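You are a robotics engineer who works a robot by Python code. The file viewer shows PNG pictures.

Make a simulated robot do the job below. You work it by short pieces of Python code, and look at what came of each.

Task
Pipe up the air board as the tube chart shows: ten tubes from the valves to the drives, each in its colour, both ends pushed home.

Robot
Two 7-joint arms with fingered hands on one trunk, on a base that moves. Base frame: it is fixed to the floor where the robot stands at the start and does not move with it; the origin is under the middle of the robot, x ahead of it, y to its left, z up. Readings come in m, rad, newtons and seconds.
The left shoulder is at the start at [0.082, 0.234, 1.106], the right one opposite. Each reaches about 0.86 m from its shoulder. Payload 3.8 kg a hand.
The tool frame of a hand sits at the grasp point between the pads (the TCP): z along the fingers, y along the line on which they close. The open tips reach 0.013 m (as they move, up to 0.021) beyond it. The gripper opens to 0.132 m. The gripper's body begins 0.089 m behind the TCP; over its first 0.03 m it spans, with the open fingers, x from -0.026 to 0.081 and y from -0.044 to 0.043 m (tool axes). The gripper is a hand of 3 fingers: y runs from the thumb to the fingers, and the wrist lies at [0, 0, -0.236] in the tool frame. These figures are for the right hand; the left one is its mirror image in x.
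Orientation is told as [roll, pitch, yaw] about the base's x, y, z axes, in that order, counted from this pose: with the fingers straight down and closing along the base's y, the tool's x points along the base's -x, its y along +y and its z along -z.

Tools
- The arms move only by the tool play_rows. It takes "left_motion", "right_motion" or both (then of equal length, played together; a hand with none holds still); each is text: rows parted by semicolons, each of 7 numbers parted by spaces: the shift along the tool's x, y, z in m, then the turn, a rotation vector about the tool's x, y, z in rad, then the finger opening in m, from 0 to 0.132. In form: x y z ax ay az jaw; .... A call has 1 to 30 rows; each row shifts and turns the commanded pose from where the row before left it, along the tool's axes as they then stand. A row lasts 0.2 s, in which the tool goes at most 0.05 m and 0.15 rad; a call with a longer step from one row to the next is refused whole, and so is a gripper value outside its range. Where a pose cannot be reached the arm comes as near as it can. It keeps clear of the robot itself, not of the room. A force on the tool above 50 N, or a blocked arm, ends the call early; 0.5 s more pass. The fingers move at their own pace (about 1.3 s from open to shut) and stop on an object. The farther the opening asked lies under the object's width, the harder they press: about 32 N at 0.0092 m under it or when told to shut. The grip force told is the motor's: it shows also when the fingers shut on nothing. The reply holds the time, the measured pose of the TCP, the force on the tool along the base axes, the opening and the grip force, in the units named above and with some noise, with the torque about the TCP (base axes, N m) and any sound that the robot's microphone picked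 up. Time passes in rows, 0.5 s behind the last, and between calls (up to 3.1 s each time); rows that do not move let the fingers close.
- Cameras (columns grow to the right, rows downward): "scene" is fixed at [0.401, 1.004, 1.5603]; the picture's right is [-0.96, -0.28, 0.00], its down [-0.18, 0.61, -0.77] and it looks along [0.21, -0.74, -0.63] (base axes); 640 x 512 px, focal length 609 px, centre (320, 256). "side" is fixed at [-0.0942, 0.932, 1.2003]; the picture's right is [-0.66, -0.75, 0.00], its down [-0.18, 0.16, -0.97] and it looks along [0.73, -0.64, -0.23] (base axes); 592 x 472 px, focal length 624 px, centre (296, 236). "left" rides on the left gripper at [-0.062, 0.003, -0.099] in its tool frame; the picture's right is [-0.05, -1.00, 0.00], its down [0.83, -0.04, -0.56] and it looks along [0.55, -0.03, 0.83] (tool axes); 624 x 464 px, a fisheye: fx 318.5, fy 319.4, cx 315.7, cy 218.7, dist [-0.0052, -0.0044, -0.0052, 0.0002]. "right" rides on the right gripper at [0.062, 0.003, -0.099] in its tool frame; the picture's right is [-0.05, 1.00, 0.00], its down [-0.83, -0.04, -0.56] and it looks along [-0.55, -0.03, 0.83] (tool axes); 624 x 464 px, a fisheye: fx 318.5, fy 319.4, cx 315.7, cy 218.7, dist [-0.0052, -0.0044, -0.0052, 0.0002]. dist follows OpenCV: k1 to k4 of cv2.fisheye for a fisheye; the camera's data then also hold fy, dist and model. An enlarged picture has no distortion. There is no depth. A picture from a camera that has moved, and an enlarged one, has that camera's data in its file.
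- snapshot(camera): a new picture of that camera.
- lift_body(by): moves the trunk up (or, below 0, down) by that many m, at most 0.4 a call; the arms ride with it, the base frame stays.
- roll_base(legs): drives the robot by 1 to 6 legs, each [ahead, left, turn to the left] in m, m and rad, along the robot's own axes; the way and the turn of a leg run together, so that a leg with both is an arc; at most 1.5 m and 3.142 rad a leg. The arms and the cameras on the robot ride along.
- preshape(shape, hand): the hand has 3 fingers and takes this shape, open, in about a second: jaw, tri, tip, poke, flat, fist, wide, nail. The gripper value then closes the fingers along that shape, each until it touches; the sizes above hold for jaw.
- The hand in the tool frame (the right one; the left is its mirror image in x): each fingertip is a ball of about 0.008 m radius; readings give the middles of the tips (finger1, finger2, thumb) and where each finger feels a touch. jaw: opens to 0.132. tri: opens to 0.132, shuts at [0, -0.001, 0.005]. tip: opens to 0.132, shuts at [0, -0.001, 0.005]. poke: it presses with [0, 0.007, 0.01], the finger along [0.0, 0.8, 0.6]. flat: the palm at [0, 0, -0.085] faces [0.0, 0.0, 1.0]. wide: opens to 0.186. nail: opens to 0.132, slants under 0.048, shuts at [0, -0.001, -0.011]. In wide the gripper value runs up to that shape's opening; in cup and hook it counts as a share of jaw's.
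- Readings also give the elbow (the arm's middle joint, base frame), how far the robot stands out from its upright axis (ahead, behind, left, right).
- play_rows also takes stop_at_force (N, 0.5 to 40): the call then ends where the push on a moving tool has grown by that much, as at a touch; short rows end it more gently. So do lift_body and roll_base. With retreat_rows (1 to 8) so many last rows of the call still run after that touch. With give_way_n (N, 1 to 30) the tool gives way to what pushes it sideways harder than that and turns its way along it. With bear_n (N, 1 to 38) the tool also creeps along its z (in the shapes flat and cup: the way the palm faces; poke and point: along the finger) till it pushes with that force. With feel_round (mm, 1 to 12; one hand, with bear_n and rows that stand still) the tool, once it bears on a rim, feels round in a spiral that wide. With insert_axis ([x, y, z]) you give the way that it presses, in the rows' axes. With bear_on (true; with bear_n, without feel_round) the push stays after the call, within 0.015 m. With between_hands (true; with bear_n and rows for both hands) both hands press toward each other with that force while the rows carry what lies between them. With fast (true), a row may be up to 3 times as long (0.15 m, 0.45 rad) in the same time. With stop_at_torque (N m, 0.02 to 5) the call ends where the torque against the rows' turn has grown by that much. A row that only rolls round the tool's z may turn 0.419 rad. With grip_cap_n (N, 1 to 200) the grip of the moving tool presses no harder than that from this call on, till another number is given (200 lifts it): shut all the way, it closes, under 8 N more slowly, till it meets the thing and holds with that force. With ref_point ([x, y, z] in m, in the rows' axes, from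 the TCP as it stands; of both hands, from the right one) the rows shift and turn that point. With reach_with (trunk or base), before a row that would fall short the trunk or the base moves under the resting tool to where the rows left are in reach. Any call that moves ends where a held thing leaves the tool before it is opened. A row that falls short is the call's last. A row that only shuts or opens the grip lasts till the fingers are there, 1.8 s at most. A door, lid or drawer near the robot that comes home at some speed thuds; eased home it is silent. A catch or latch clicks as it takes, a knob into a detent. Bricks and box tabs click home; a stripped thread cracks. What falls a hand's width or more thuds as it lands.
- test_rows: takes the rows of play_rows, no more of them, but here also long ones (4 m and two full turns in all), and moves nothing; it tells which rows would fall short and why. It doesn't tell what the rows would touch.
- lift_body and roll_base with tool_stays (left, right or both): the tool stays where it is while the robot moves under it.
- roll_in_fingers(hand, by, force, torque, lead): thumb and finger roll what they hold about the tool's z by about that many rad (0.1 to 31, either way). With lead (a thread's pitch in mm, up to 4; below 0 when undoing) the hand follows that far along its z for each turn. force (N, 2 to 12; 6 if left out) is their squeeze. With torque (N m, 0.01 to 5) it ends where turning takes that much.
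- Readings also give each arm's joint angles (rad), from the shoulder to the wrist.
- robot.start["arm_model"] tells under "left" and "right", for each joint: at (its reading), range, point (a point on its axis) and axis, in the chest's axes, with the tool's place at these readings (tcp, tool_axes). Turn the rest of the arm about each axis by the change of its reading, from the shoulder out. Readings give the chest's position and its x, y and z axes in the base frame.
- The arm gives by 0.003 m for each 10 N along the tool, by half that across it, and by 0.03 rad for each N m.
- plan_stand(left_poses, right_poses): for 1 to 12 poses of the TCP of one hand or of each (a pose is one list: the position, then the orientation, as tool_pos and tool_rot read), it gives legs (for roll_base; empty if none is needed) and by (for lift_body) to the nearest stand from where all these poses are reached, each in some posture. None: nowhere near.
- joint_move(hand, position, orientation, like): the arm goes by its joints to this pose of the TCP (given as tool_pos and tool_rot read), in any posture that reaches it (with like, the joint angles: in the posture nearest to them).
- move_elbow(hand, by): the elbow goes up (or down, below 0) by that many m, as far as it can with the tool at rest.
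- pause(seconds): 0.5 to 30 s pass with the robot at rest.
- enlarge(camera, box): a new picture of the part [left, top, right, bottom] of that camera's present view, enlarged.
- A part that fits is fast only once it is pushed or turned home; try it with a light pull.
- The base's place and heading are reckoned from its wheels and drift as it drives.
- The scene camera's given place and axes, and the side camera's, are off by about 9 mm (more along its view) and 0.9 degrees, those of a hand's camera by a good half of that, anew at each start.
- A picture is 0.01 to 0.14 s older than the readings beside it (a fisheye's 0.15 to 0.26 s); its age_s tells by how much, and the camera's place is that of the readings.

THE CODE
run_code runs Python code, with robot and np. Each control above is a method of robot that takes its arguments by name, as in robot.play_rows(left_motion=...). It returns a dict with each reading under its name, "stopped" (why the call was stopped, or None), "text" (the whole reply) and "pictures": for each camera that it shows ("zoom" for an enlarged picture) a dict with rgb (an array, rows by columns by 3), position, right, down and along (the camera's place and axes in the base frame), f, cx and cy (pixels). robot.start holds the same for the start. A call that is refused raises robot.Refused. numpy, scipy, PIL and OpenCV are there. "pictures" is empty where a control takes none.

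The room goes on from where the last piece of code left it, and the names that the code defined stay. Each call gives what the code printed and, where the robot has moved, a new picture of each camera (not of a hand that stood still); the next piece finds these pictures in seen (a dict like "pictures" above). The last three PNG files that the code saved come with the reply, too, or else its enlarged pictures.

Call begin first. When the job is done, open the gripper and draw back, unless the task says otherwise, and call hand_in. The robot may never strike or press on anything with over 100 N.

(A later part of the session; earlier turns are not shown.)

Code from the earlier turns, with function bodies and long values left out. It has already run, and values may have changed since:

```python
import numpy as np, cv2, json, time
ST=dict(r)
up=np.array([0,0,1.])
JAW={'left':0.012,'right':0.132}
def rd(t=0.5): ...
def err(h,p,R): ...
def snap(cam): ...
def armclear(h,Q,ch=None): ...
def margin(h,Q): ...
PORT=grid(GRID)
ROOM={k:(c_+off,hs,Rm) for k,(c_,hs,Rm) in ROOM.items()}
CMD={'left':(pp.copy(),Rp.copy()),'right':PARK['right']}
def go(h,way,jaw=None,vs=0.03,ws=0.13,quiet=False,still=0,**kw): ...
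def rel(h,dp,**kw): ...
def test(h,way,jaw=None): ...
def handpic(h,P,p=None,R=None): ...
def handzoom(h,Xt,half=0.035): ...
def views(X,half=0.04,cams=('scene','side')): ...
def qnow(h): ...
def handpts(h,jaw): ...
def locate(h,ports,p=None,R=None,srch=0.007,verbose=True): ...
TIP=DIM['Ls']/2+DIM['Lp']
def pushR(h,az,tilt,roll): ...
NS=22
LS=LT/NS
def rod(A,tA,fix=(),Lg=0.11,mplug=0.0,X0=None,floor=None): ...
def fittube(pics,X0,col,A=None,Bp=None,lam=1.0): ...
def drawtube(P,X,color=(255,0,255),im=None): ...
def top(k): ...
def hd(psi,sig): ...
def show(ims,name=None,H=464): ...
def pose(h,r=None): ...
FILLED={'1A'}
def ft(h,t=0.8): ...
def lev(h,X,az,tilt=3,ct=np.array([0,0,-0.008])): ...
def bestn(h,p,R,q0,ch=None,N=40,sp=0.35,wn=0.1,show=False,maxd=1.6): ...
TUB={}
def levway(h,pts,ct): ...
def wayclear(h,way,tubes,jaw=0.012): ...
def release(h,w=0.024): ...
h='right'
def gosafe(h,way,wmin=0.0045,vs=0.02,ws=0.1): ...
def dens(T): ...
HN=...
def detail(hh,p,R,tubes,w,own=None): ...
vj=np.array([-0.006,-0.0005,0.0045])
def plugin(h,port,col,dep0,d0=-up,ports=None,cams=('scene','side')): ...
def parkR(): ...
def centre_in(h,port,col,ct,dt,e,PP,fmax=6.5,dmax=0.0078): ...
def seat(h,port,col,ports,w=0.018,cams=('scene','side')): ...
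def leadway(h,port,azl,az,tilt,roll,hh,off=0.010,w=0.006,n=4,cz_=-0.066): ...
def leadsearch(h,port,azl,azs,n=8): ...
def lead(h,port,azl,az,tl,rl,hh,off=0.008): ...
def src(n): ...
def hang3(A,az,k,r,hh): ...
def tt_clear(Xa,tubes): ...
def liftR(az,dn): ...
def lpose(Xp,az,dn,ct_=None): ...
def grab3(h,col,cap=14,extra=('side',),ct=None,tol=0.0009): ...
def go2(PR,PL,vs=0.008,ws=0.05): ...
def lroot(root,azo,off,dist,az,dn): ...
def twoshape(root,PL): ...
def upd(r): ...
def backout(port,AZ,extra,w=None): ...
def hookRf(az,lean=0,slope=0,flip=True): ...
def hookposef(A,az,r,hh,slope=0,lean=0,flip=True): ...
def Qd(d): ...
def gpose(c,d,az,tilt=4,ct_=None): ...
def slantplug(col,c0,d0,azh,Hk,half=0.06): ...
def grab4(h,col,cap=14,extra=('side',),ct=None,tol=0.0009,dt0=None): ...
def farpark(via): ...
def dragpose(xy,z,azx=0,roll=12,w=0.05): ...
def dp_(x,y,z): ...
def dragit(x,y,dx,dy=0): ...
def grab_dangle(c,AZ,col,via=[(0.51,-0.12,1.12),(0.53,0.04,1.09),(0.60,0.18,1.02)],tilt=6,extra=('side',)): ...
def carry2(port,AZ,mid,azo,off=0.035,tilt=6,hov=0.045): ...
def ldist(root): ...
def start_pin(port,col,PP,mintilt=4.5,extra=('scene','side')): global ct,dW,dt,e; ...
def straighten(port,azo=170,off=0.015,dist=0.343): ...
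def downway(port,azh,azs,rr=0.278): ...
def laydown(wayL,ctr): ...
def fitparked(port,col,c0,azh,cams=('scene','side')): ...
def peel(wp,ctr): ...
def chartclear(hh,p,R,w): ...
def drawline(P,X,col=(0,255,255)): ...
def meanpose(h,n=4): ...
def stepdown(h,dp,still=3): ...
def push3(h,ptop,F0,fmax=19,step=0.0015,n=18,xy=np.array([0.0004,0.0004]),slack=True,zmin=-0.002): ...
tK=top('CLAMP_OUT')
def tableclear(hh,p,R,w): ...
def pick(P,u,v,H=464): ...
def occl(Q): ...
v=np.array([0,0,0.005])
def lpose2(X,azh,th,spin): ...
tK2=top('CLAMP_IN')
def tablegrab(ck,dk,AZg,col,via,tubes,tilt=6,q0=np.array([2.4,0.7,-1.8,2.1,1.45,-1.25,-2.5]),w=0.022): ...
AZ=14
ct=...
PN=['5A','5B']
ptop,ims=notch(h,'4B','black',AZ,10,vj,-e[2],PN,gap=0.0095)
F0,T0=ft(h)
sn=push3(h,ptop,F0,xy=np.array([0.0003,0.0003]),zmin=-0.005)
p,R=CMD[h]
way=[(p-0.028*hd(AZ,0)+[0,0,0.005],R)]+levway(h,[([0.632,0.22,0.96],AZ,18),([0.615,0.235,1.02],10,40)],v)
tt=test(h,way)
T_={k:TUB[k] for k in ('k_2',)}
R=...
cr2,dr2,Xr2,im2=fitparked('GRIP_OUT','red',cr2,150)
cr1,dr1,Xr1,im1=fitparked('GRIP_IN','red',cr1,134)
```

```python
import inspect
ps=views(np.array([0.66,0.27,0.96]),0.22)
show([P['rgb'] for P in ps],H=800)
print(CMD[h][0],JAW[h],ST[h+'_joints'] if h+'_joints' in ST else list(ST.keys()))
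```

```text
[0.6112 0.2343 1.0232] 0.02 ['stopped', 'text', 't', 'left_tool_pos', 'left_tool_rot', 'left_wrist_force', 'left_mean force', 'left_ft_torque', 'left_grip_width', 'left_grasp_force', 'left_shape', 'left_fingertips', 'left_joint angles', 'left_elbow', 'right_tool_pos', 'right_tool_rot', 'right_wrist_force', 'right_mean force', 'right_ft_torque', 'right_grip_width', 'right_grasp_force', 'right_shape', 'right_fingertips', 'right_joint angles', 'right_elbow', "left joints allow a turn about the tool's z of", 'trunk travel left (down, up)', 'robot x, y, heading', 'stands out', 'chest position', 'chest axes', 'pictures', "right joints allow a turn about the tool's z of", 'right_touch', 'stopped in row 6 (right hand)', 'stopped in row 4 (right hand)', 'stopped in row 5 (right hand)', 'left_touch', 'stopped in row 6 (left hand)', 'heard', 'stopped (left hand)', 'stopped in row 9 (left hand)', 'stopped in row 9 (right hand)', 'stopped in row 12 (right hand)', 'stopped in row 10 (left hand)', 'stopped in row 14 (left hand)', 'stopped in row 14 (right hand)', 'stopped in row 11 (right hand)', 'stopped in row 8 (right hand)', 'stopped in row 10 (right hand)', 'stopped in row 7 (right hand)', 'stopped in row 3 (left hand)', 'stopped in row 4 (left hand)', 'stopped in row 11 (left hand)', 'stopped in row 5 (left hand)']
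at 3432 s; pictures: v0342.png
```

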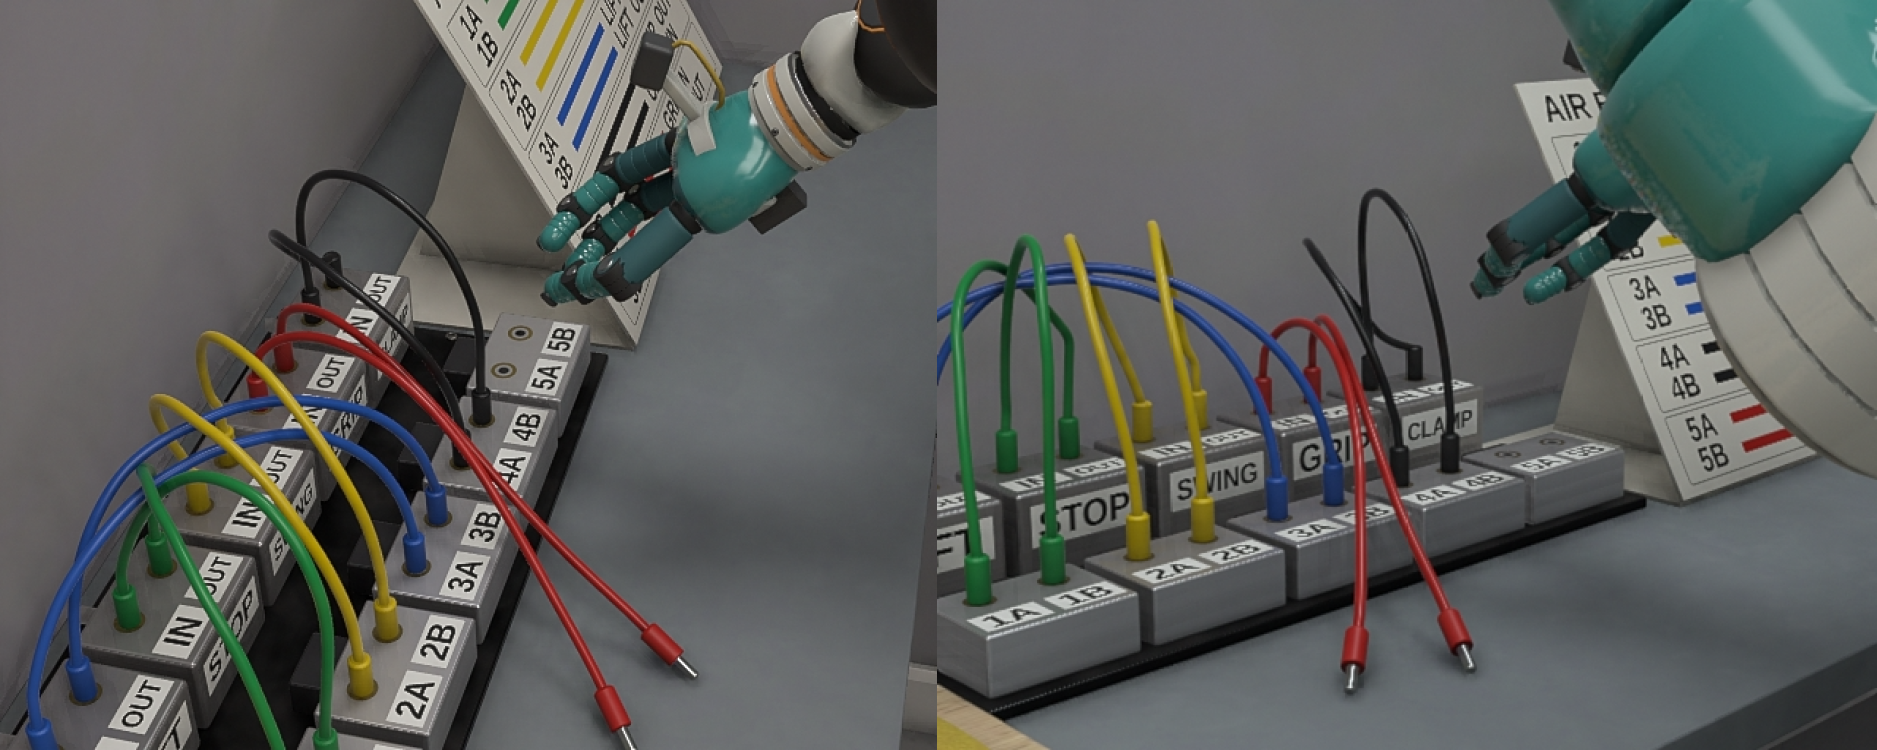

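```python
TUB['r_1']=Xr1; TUB['r_2']=Xr2
print(np.round(Xr1[::2],3)); print(np.round(Xr2[::2],3)); print(np.round(TUB['k_1'][::2],3)); print(np.round(TUB['k_2'][::2],3))
ps=views(np.array([0.70,0.29,0.96]),0.11)
show([P['rgb'] for P in ps],H=800)
```

```text
[[0.797 0.275 0.936]
 [0.783 0.275 0.963]
 [0.757 0.281 0.979]
 [0.727 0.289 0.982]
 [0.697 0.298 0.977]
 [0.671 0.31  0.966]
 [0.646 0.323 0.951]
 [0.624 0.337 0.935]
 [0.603 0.353 0.918]
 [0.583 0.37  0.902]
 [0.562 0.388 0.886]
 [0.542 0.406 0.871]]
[[0.798 0.233 0.936]
 [0.786 0.24  0.963]
 [0.762 0.253 0.977]
 [0.734 0.267 0.978]
 [0.707 0.281 0.971]
 [0.681 0.293 0.959]
 [0.656 0.305 0.945]
 [0.632 0.316 0.929]
 [0.607 0.326 0.913]
 [0.582 0.336 0.898]
 [0.556 0.346 0.884]
 [0.53  0.356 0.87 ]]
[[0.801 0.139 0.934]
 [0.806 0.166 0.946]
 [0.807 0.187 0.968]
 [0.802 0.209 0.989]
 [0.791 0.231 1.007]
 [0.773 0.252 1.02 ]
 [0.749 0.27  1.024]
 [0.722 0.281 1.016]
 [0.697 0.285 0.998]
 [0.679 0.283 0.974]
 [0.67  0.275 0.945]
 [0.667 0.269 0.915]]
[[0.8   0.181 0.935]
 [0.799 0.185 0.966]
 [0.796 0.191 0.996]
 [0.785 0.2   1.024]
 [0.766 0.212 1.046]
 [0.74  0.224 1.055]
 [0.711 0.234 1.049]
 [0.687 0.24  1.03 ]
 [0.67  0.242 1.005]
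 [0.665 0.238 0.975]
 [0.666 0.232 0.945]
 [0.668 0.228 0.915]]
at 3432 s; pictures: v0343.png
```

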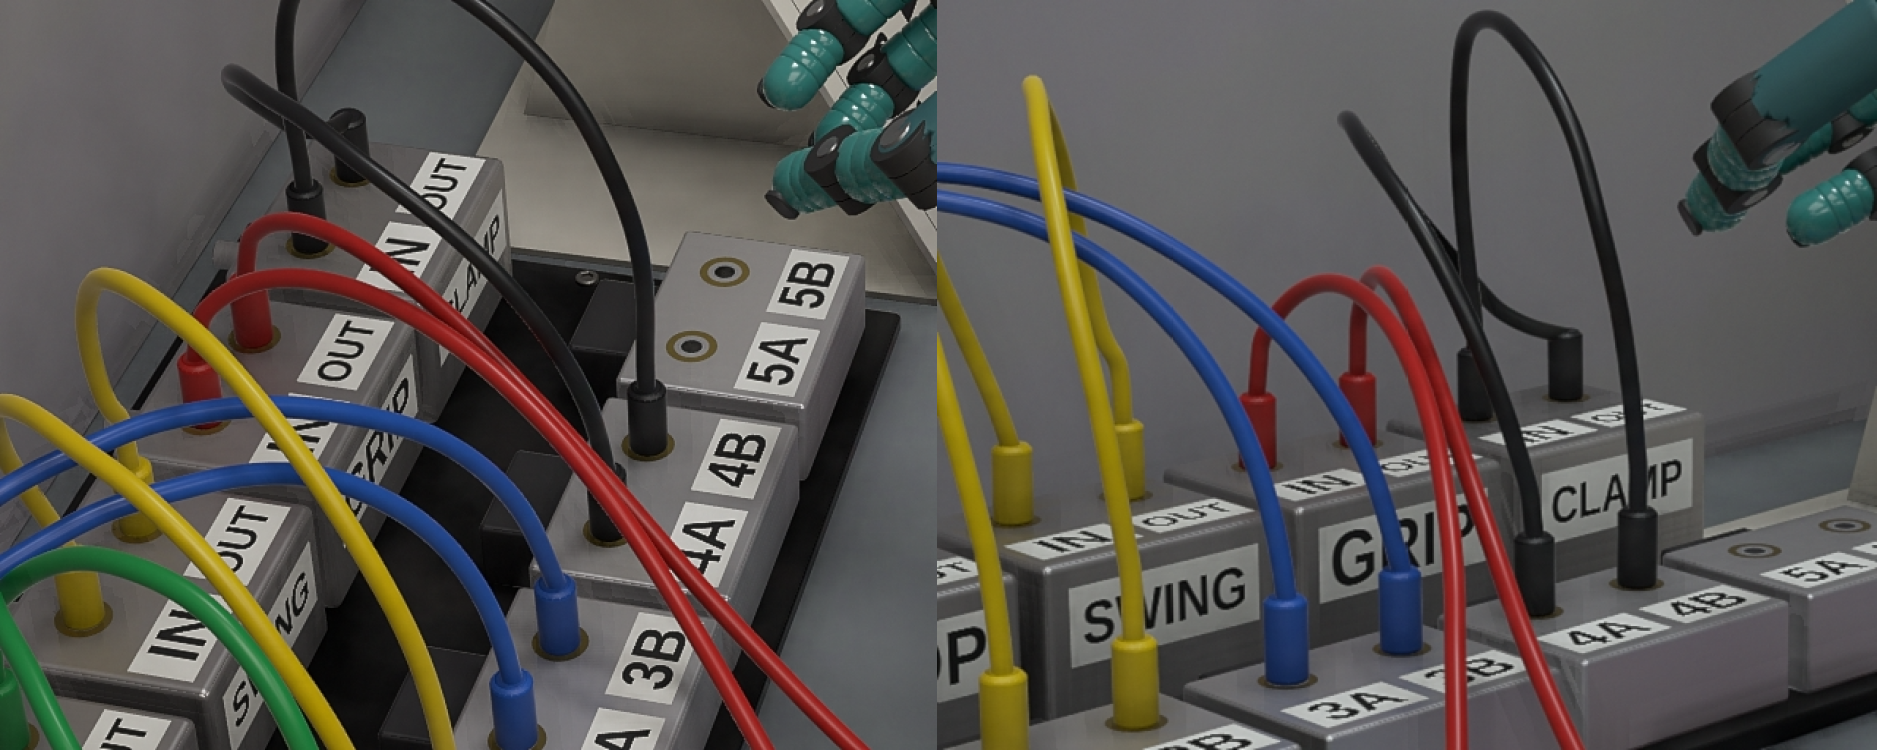

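```python
azh=np.degrees(np.arctan2(dr2[1],dr2[0])); print(azh,np.degrees(np.arcsin(-dr2[2])),cr2+TIP*dr2)
ctg=np.array([-0.0016,-0.0005,0.0048])
for daz in (-10,-5,0,5,10):
    az=azh%360-180+daz; P=gpose(cr2,dr2,az,tilt=6,ct_=ctg); q=bestn(h,*P,np.array([2.4,0.37,-1.71,1.83,1.5,-1.35,-2.29]),wn=0.02,sp=0.4,maxd=2.0,N=80)
    print('   ',round(az),np.round(P[1][:,2],2),tableclear(h,*P,0.02),'|',detail(h,*P,{k:TUB[k] for k in ('r_1','b_a','b_b','k_1')},0.02),None if q is None else (np.round(q,2),round(float(margin(h,q)),2),np.round(armclear(h,q)[0],3)))
print(qnow(h))
```

```text
157.23102077824242 24.719535336286334 [0.4981 0.3695 0.8545]
    -33 [ 0.22 -0.28 -0.93] Ttip 2.9 F2tip 4.9 | r_1 Tmid 3 | b_a cam 99 | b_b cam 106 | k_1 cam 126 | table Ttip 3 (array([ 2.31,  0.25, -1.64,  1.54,  1.68, -1.54, -2.54]), 0.46, np.float64(0.093))
    -28 [ 0.26 -0.2  -0.94] F2tip 3.4 Ttip 4.3 | r_1 Tmid 5 | b_a cam 104 | b_b cam 108 | k_1 cam 125 | table F2tip 3 (array([ 2.33,  0.31, -1.67,  1.64,  1.64, -1.44, -2.5 ]), 0.5, np.float64(0.099))
    -23 [ 0.3  -0.12 -0.95] F2tip 1.9 Ttip 5.8 | r_1 Tmid 8 | b_a cam 108 | b_b cam 111 | k_1 cam 124 | table F2tip 2 (array([ 2.36,  0.36, -1.7 ,  1.73,  1.6 , -1.34, -2.46]), 0.54, np.float64(0.104))
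    -18 [ 0.33 -0.04 -0.94] F2tip 0.4 Ttip 7.2 | r_1 Tmid 11 | b_a cam 113 | b_b cam 113 | k_1 cam 124 | table F2tip 0 (array([ 2.36,  0.41, -1.7 ,  1.82,  1.52, -1.28, -2.41]), 0.59, np.float64(0.114))
    -13 [ 0.36  0.04 -0.93] F2tip -1.1 F1tip 6.6 | r_1 Tmid 14 | b_a cam 118 | b_b cam 116 | k_1 cam 123 | table F2tip -1 (array([ 2.36,  0.46, -1.71,  1.91,  1.43, -1.2 , -2.36]), 0.6, np.float64(0.119))
[ 2.74   0.944 -2.007  2.286  1.052 -1.066 -2.761]
at 3432 s; pictures: none, as the robot has not moved
```

```python
AZg=-25
res=tablegrab(cr2,dr2,AZg,'red',[(0.55,0.28,1.02)],list(TUB.values()),q0=np.array([2.36,0.36,-1.7,1.73,1.6,-1.34,-2.46]),w=0.02)
print(res[0],res[1]); 
if len(res[2]): show(res[2])
```

```text
[ 2.45  0.35 -1.66  1.7   1.73 -1.41 -2.49] marg 0.51 arm 0.091 all 0.045
clear 0.045 other 0.115 tubes 0.036
right at [0.5062 0.368  0.9127] cmd-meas [ 1.1 -0.8  0.4] 0.4deg F [-0.4, 1.0, 0.2] w 0.0215 g 0.1 q [ 2.43  0.35 -1.62  1.7   1.71 -1.44 -2.49]
plug red [-0.0018 -0.001   0.0483] [-0.9868  0.0159  0.1609] inl 96 / 110 
shift [-1.4  1.4  0.8]
F2tip 3.8 Ttip 6.3
[0.03 0.21 0.33]
[[-0.8, 0.4, 2.8], [-0.8, 0.5, 2.9]] [-0.99  0.    0.15]
[[-2.9, -0.4, 5.3], [-2.8, -0.3, 5.3]] [-0.99  0.    0.11]
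[[-2.3, -1.0, 6.0], [-2.3, -1.0, 6.0]] [-0.99  0.01  0.11]
[[-1.8, -0.6, 6.0], [-1.9, -0.6, 6.2]] [-0.99  0.01  0.11]
None None
at 3449 s; pictures: scene, right, side, v0344.png
```

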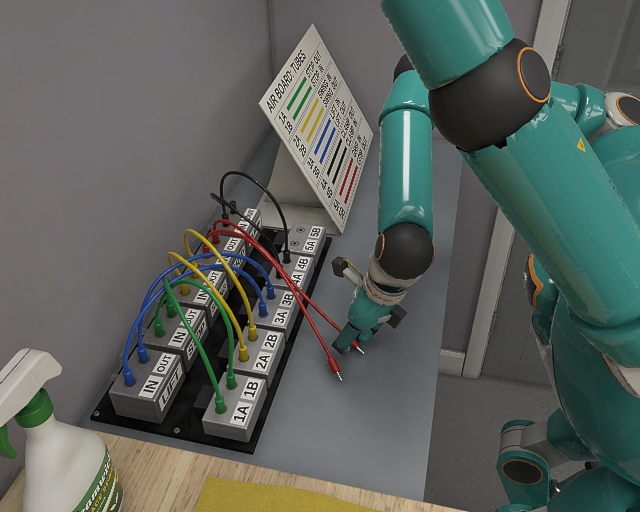

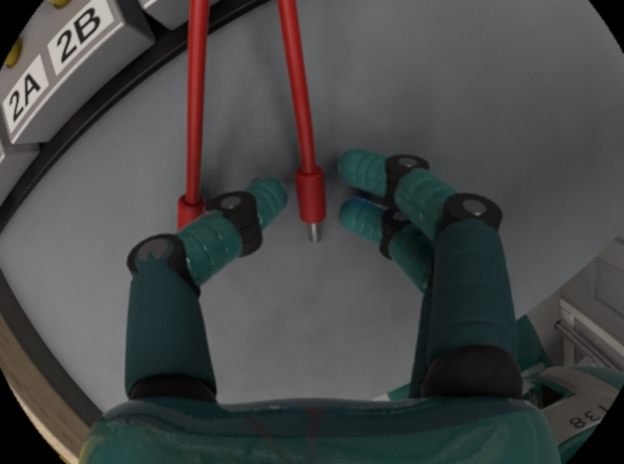

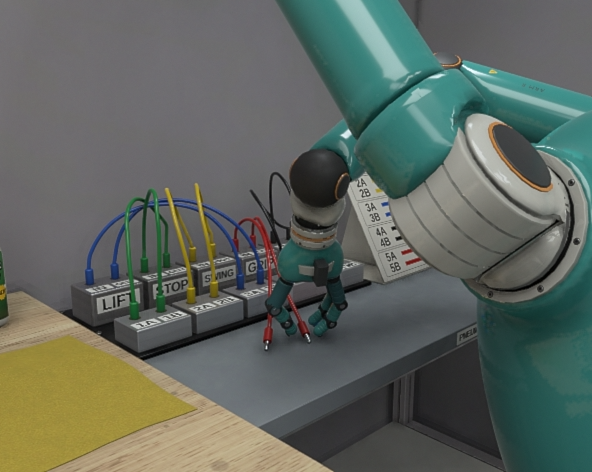

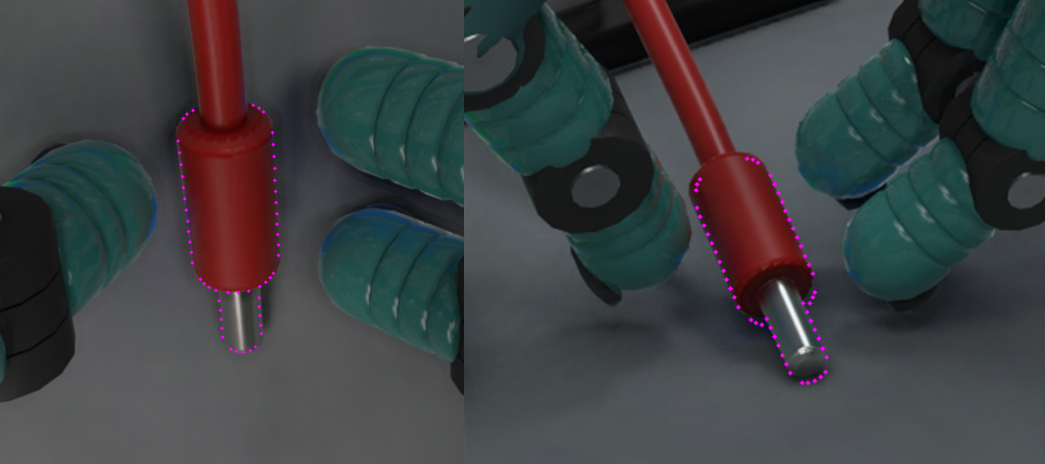

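```python
print(ft(h)[0], tableclear(h,*pose(h),0.02), err(h,*CMD[h]))
res=grab4(h,'red',dt0=np.array([-0.99,0.005,0.11]))
print(res[0],res[1],ft(h)[0]); show(res[2])
```

```text
[-0.14  0.14  0.15] F2tip 1.8 Ttip 4.4 (array([-0.0002,  0.0011,  0.001 ]), array([-0.0036, -0.0017,  0.0052]))
[[-1.8, -0.6, 5.8], [-1.8, -0.6, 5.8]] [-0.99  0.01  0.11]
[[-1.6, 0.1, 3.7], [-1.6, 0.1, 3.8]] [-0.99  0.01  0.11]
[[-1.6, 0.1, 3.8], [-1.7, 0.1, 3.8]] [-0.99  0.01  0.11]
w 0.0083 13.8 [[0.0102, 0.007, 0.0041], [-0.0104, 0.0054, 0.0054], [-0.0005, -0.0069, 0.0047]]
plug red [-0.0016  0.0007  0.0053] [-0.993  -0.0345  0.1128] inl 35 / 48 
[-0.0016  0.0007  0.0053] [-0.993  -0.0345  0.1128] [0.   0.13 0.24]
at 3457 s; pictures: scene, right, side, v0345.png
```

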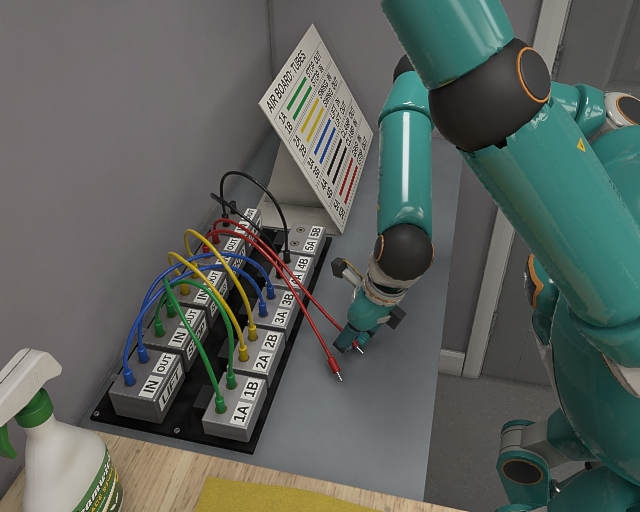

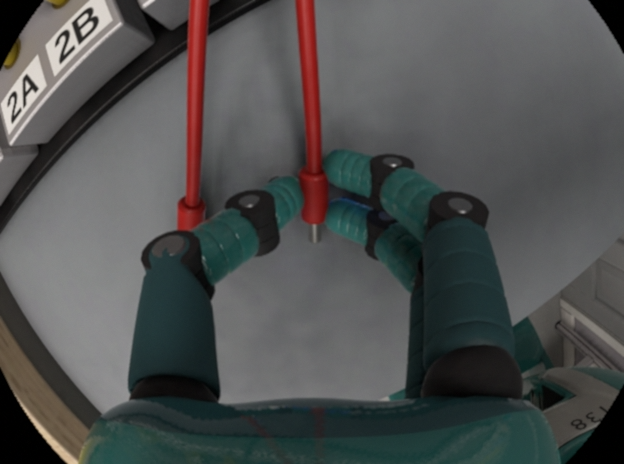

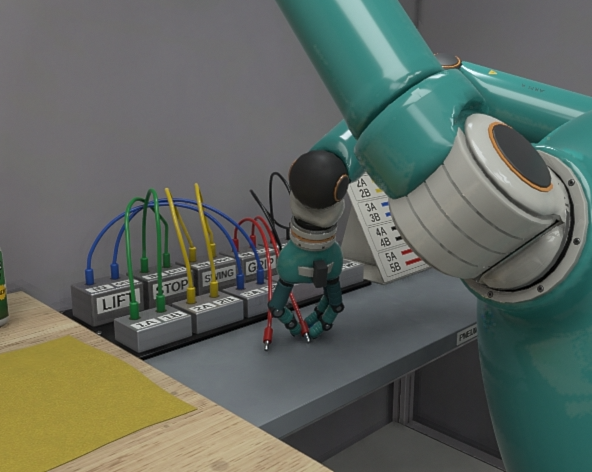

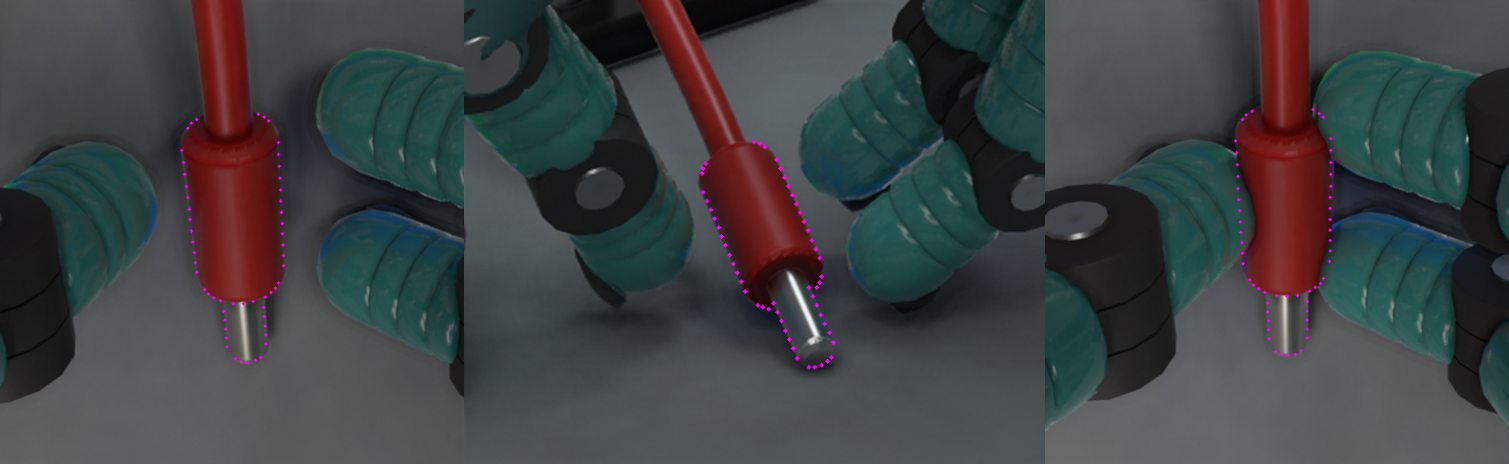

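```python
ct=np.array([-0.0020,0.0003,0.0053]); dt=res[1]
tR2=top('GRIP_OUT'); print(tR2,LS*NS)
def tubedist(X,T): 
    A=dens(X); B=dens(T); D=np.linalg.norm(A[:,None]-B[None],axis=-1); i,j=np.unravel_index(D.argmin(),D.shape); return D[i,j],A[i],B[j]
def planred(root,spec,q,X0,others):
    way=[]; Y=X0
    for (psi,r_,z,sl,az) in spec:
        c=root+hd(psi,0)*r_; c[2]=z; d=hd(psi,sl)
        P=gpose(c,d,az,tilt=6,ct_=ct); way.append(P)
        q2=bestn(h,*P,q,sp=0.3,wn=0.1)
        Y=rod(root,up,[(NS,c-0.012*d,d)],X0=Y+np.linspace(0,1,NS+1)[:,None]*(c-0.012*d-Y[-1]))
        cur=np.degrees(np.arccos(np.clip((np.diff(Y,axis=0)[1:]*np.diff(Y,axis=0)[:-1]).sum(1)/LS**2,-1,1)))
        print(np.round(c,3),'q',None if q2 is None else (np.round(q2,2),round(float(margin(h,q2)),2)),'apex %.3f'%Y[:,2].max(),'bend max %.0f end %.0f'%(cur.max(),cur[-1]),' '.join('%s %.0f'%(k,tubedist(Y,TUB[k])[0]*1e3) for k in others))
        if q2 is not None: q=q2
    return way
spec=[(155,0.30,0.92,24,-25),(152,0.285,0.99,24,-28),(148,0.26,1.05,24,-32),(146,0.22,1.10,26,-34),(160,0.20,1.115,30,-22),(180,0.20,1.11,34,-14),(200,0.19,1.09,45,-12),(212,0.18,1.04,62,-16),(217,0.165,0.98,80,-20)]
way=planred(tR2,spec,qnow(h),Xr2,('k_1','k_2','r_1','b_a','b_b'))
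wayclear(h,way,[TUB[k] for k in ('k_1','k_2','r_1','b_a','b_b')],jaw=0.008); print(test(h,way)[:600])
```

```text
[0.798  0.2332 0.9356] 0.343
[0.526 0.36  0.92 ] q (array([ 2.36,  0.41, -1.55,  1.69,  1.65, -1.5 , -2.51]), 0.49) apex 1.005 bend max 12 end 0 k_1 6 k_2 46 r_1 28 b_a 72 b_b 47
[0.546 0.367 0.99 ] q (array([ 2.45,  0.42, -1.48,  1.53,  1.75, -1.61, -2.62]), 0.39) apex 1.042 bend max 9 end 1 k_1 8 k_2 42 r_1 41 b_a 87 b_b 71
[0.577 0.371 1.05 ] q (array([ 2.49,  0.38, -1.41,  1.28,  1.77, -1.74, -2.74]), 0.27) apex 1.081 bend max 8 end 3 k_1 4 k_2 38 r_1 41 b_a 107 b_b 97
[0.616 0.356 1.1  ] q (array([ 2.54,  0.36, -1.4 ,  1.06,  1.73, -1.83, -2.9 ]), 0.11) apex 1.124 bend max 7 end 6 k_1 7 k_2 35 r_1 42 b_a 128 b_b 127
[0.61  0.302 1.115] q None apex 1.140 bend max 8 end 8 k_1 8 k_2 34 r_1 42 b_a 166 b_b 156
[0.598 0.233 1.11 ] q None apex 1.139 bend max 8 end 8 k_1 8 k_2 31 r_1 42 b_a 187 b_b 159
[0.619 0.168 1.09 ] q None apex 1.133 bend max 9 end 9 k_1 10 k_2 34 r_1 42 b_a 187 b_b 159
[0.645 0.138 1.04 ] q (array([ 2.72,  0.82, -2.08,  2.23,  1.03, -1.57, -2.75]), 0.25) apex 1.113 bend max 11 end 7 k_1 12 k_2 34 r_1 42 b_a 187 b_b 159
[0.666 0.134 0.98 ] q (array([ 2.57,  0.59, -2.27,  2.19,  0.77, -1.72, -2.21]), 0.29) apex 1.091 bend max 13 end 4 k_1 10 k_2 25 r_1 41 b_a 187 b_b 159
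room 0.003 tubes [0.13  0.138 0.011 0.11  0.114]
room 0.057 tubes [0.133 0.138 0.036 0.11  0.118]
room 0.110 tubes [0.13  0.139 0.08  0.104 0.112]
room 0.153 tubes [0.128 0.13  0.114 0.103 0.109]
room 0.197 tubes [0.13  0.112 0.14  0.109 0.112]
room 0.167 tubes [0.132 0.105 0.148 0.145 0.138]
room 0.109 tubes [0.138 0.092 0.158 0.182 0.168]
room 0.057 tubes [0.117 0.07  0.136 0.19  0.161]
room 0.020 tubes [0.085 0.042 0.109 0.169 0.133]
right hand would fall short: row 6, 7, 8 (row 6: joint 7 at its end (1 is at the shoulder); short by 0.067 m and 0.314 rad; another posture of the arm reaches the last pose; with reach_with the robot looks for a place from which the rows are in reach)
at 3457 s; pictures: scene, side
```

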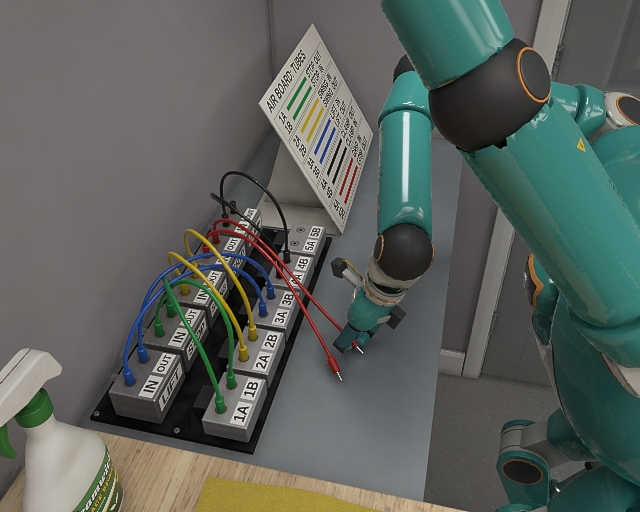

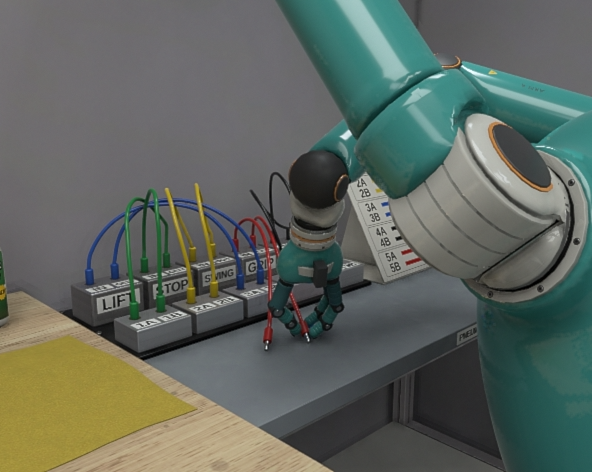

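```python
spec=[(155,0.295,0.92,28,-25),(151,0.275,0.98,32,-28),(148,0.245,1.03,38,-30),(149,0.215,1.06,46,-27),(163,0.20,1.065,50,-16),(180,0.195,1.065,52,-8),(198,0.19,1.055,58,-8),(211,0.18,1.025,68,-14),(217,0.165,0.975,82,-20)]
way=planred(tR2,spec,qnow(h),Xr2,('k_1','k_2','r_1'))
wayclear(h,way,[TUB[k] for k in ('k_1','k_2','r_1','b_a','b_b')],jaw=0.008); print(test(h,way)[:600])
```

```text
[0.531 0.358 0.92 ] q (array([ 2.46,  0.39, -1.65,  1.71,  1.67, -1.43, -2.48]), 0.51) apex 1.009 bend max 12 end 0 k_1 7 k_2 45 r_1 32
[0.557 0.367 0.98 ] q (array([ 2.53,  0.38, -1.6 ,  1.56,  1.7 , -1.55, -2.55]), 0.44) apex 1.046 bend max 9 end 1 k_1 7 k_2 42 r_1 41
[0.59  0.363 1.03 ] q (array([ 2.59,  0.36, -1.6 ,  1.44,  1.68, -1.63, -2.62]), 0.37) apex 1.083 bend max 8 end 4 k_1 4 k_2 37 r_1 42
[0.614 0.344 1.06 ] q (array([ 2.62,  0.41, -1.61,  1.5 ,  1.56, -1.66, -2.64]), 0.35) apex 1.111 bend max 8 end 7 k_1 6 k_2 34 r_1 42
[0.607 0.292 1.065] q (array([ 2.62,  0.63, -1.62,  1.84,  1.46, -1.59, -2.71]), 0.29) apex 1.118 bend max 9 end 8 k_1 8 k_2 33 r_1 42
[0.603 0.233 1.065] q (array([ 2.62,  0.85, -1.65,  2.08,  1.37, -1.54, -2.87]), 0.14) apex 1.120 bend max 9 end 8 k_1 9 k_2 32 r_1 42
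[0.617 0.175 1.055] q (array([ 2.78,  0.9 , -1.96,  2.25,  1.21, -1.43, -2.84]), 0.16) apex 1.118 bend max 10 end 8 k_1 9 k_2 31 r_1 42
[0.644 0.141 1.025] q (array([ 2.73,  0.78, -2.17,  2.29,  0.92, -1.54, -2.55]), 0.22) apex 1.107 bend max 11 end 7 k_1 10 k_2 31 r_1 42
[0.666 0.134 0.975] q (array([ 2.57,  0.56, -2.3 ,  2.19,  0.76, -1.72, -2.14]), 0.26) apex 1.088 bend max 12 end 4 k_1 8 k_2 23 r_1 42
room 0.003 tubes [0.13  0.141 0.011 0.11  0.114]
room 0.057 tubes [0.123 0.14  0.034 0.097 0.106]
room 0.096 tubes [0.111 0.123 0.067 0.084 0.092]
room 0.131 tubes [0.103 0.106 0.092 0.084 0.087]
room 0.153 tubes [0.1   0.082 0.101 0.087 0.087]
room 0.152 tubes [0.099 0.075 0.106 0.12  0.108]
room 0.102 tubes [0.108 0.07  0.124 0.156 0.139]
room 0.053 tubes [0.112 0.065 0.131 0.185 0.156]
room 0.019 tubes [0.084 0.042 0.109 0.168 0.132]
every row is in reach
at 3457 s; pictures: scene, side
```

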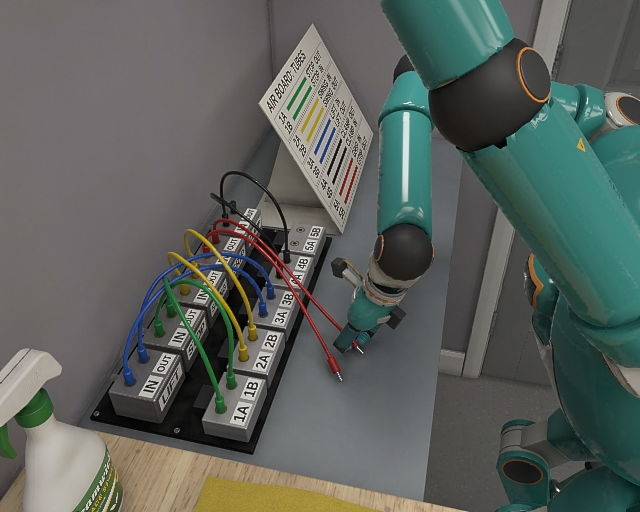

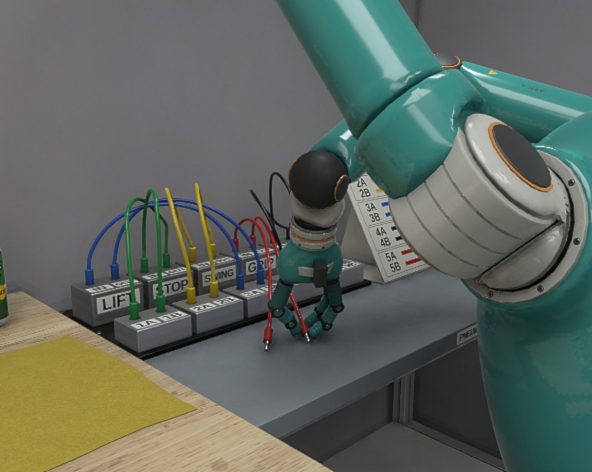

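```python
rel(h,[0.002,0,0.012],vs=0.004,quiet=True)
ok=gosafe(h,way[:4],wmin=0.0045,vs=0.009,ws=0.05); rd(1.0); print(ft(h)[0],ST[h+'_grasp_force'],qnow(h))
show([P['rgb'] for P in views(np.array([0.70,0.28,1.0]),0.14)]+[handzoom(h,ct,0.03)['rgb']],H=600)
```

```text
8.3 8.3 8.4 8.4 
[-0.16  0.12  0.02] 14.1 [ 2.637  0.407 -1.641  1.501  1.587 -1.634 -2.639]
at 3467 s; pictures: scene, right, side, v0346.png
```

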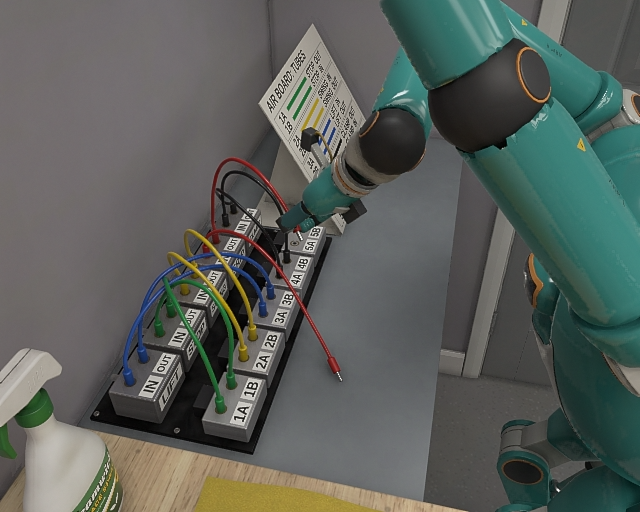

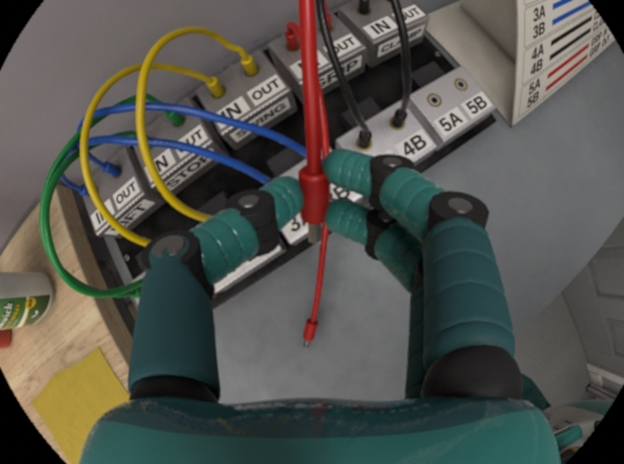

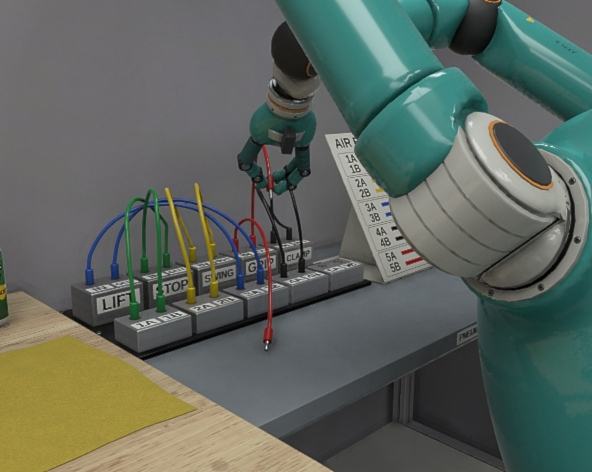

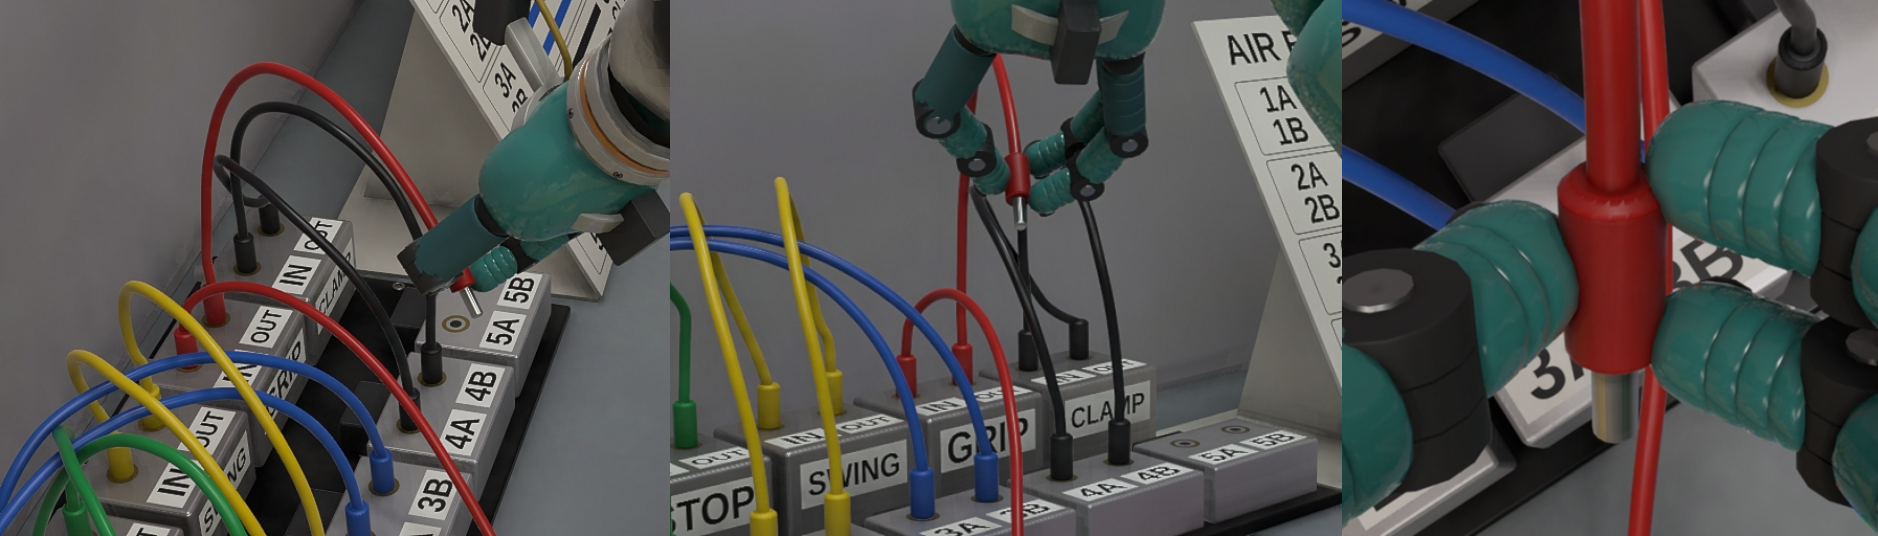

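```python
ok=gosafe(h,way[4:8],wmin=0.0045,vs=0.009,ws=0.05); rd(1.0); print(ft(h)[0],ST[h+'_grasp_force'],qnow(h))
show([P['rgb'] for P in views(np.array([0.71,0.19,1.0]),0.14)]+[handzoom(h,ct,0.03)['rgb']],H=600)
print(ROOM['chart'],ROOM['chartleg'])
```

```text
8.7 8.7 8.6 8.3 
[-0.11 -0.11 -0.3 ] 14.4 [ 2.552  0.852 -1.99   2.299  0.85  -1.689 -2.655]
(array([ 0.7  , -0.131,  0.984]), array([0.012, 0.228, 0.155]), array([[ 0.8768, -0.042 ,  0.479 ],
       [ 0.0368,  0.9991,  0.0201],
       [-0.4794,  0.    ,  0.8776]])) (array([ 0.758, -0.131,  0.929]), array([0.05, 0.2 , 0.09]), array([[ 0.9991, -0.042 ,  0.    ],
       [ 0.042 ,  0.9991,  0.    ],
       [ 0.    ,  0.    ,  1.    ]]))
at 3476 s; pictures: scene, right, side, v0347.png
```

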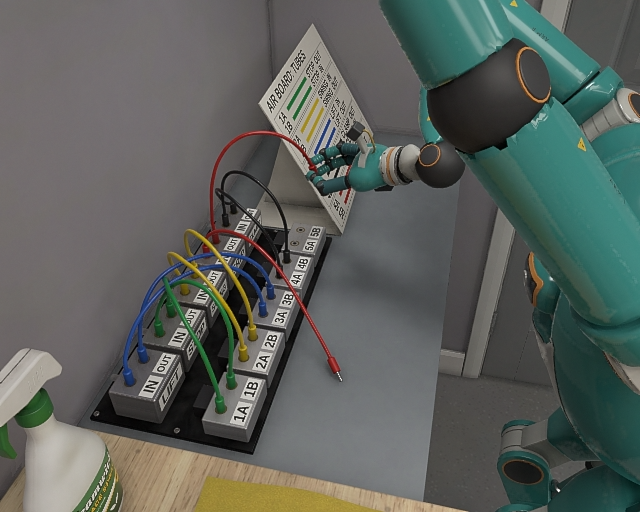

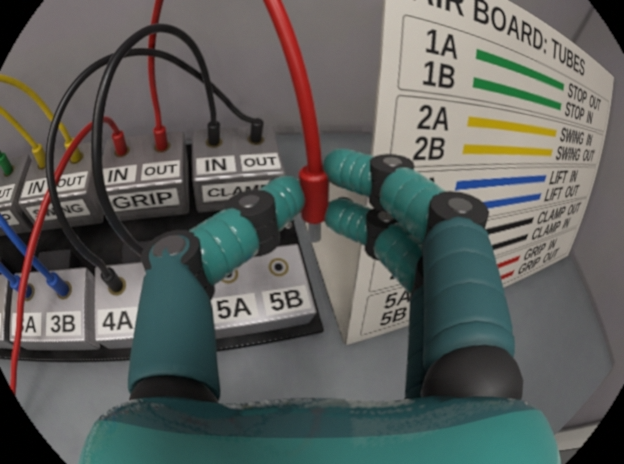

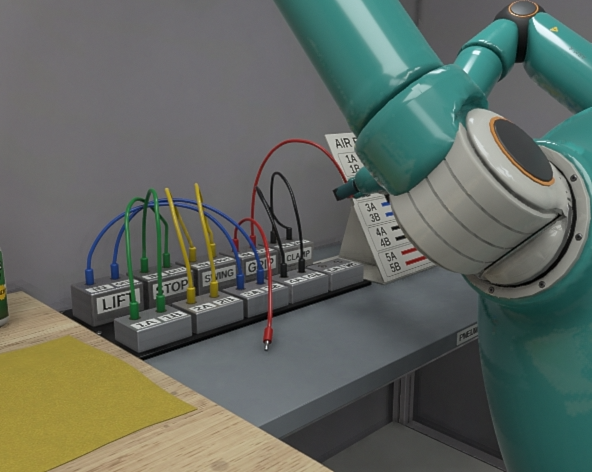

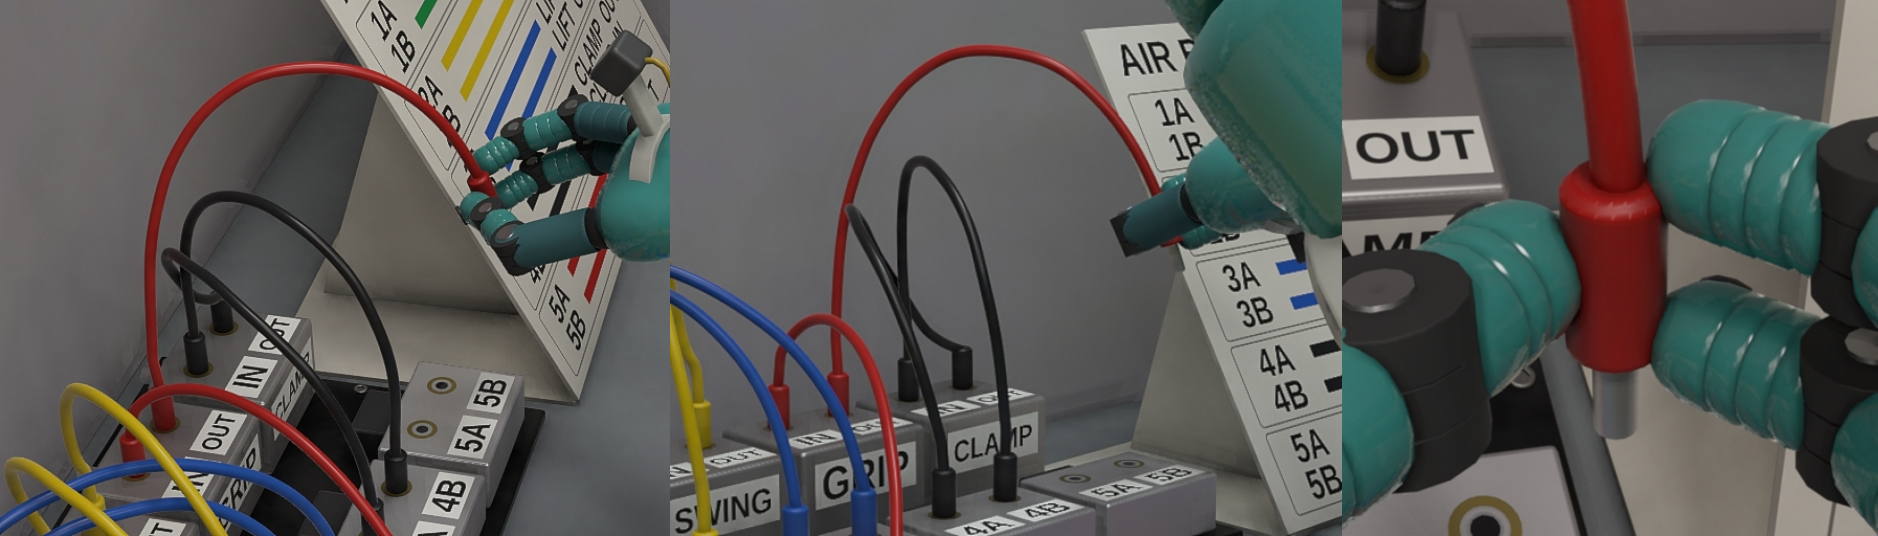

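```python
pt,Rt=locate(h,['5A','5B'],verbose=True)
Xb=np.array([0.625,0.093,0.853]); Xt_=np.array([0.765,0.10,1.12])
Pb=views(Xb,0.04)+[handpic(h,handzoom(h,Rt.T@(Xb-pt),0.04),pt,Rt)]
Pt_=views(Xt_,0.04)
def grid(P):
    im=P['rgb'].copy(); H,W=im.shape[:2]
    for u in range(0,W,50): cv2.line(im,(u,0),(u,8),(255,255,0),1); cv2.putText(im,str(u),(u+2,20),0,0.4,(255,255,0),1)
    for v_ in range(0,H,50): cv2.line(im,(0,v_),(8,v_),(255,255,0),1); cv2.putText(im,str(v_),(10,v_+4),0,0.4,(255,255,0),1)
    return im
print([P['rgb'].shape for P in Pb+Pt_])
show([grid(P) for P in Pb],H=500); show([grid(P) for P in Pt_],H=500)
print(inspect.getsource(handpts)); print(HN)
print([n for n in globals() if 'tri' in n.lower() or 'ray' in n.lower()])
```

```text
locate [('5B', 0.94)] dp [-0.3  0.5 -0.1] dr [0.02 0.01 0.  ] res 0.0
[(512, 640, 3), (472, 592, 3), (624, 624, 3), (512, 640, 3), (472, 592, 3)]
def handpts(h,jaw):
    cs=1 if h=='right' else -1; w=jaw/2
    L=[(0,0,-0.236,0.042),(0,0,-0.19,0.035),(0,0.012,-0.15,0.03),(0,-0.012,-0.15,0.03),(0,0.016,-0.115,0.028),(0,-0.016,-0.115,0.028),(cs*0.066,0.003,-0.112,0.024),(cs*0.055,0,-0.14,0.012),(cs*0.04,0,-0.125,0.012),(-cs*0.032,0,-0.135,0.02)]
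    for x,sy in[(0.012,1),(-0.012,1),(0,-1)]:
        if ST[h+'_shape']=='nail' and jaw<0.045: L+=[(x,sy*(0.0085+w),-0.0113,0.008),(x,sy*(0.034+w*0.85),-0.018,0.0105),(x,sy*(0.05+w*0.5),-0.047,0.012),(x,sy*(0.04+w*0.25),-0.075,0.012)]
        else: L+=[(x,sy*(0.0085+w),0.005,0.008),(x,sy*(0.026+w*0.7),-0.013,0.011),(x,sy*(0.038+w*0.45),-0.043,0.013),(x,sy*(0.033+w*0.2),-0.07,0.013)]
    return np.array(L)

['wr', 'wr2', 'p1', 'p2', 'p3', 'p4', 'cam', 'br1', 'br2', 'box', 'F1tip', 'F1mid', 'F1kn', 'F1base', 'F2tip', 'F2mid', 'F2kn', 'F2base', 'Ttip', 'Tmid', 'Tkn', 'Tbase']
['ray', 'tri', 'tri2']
at 3476 s; pictures: v0348.png, v0349.png
```

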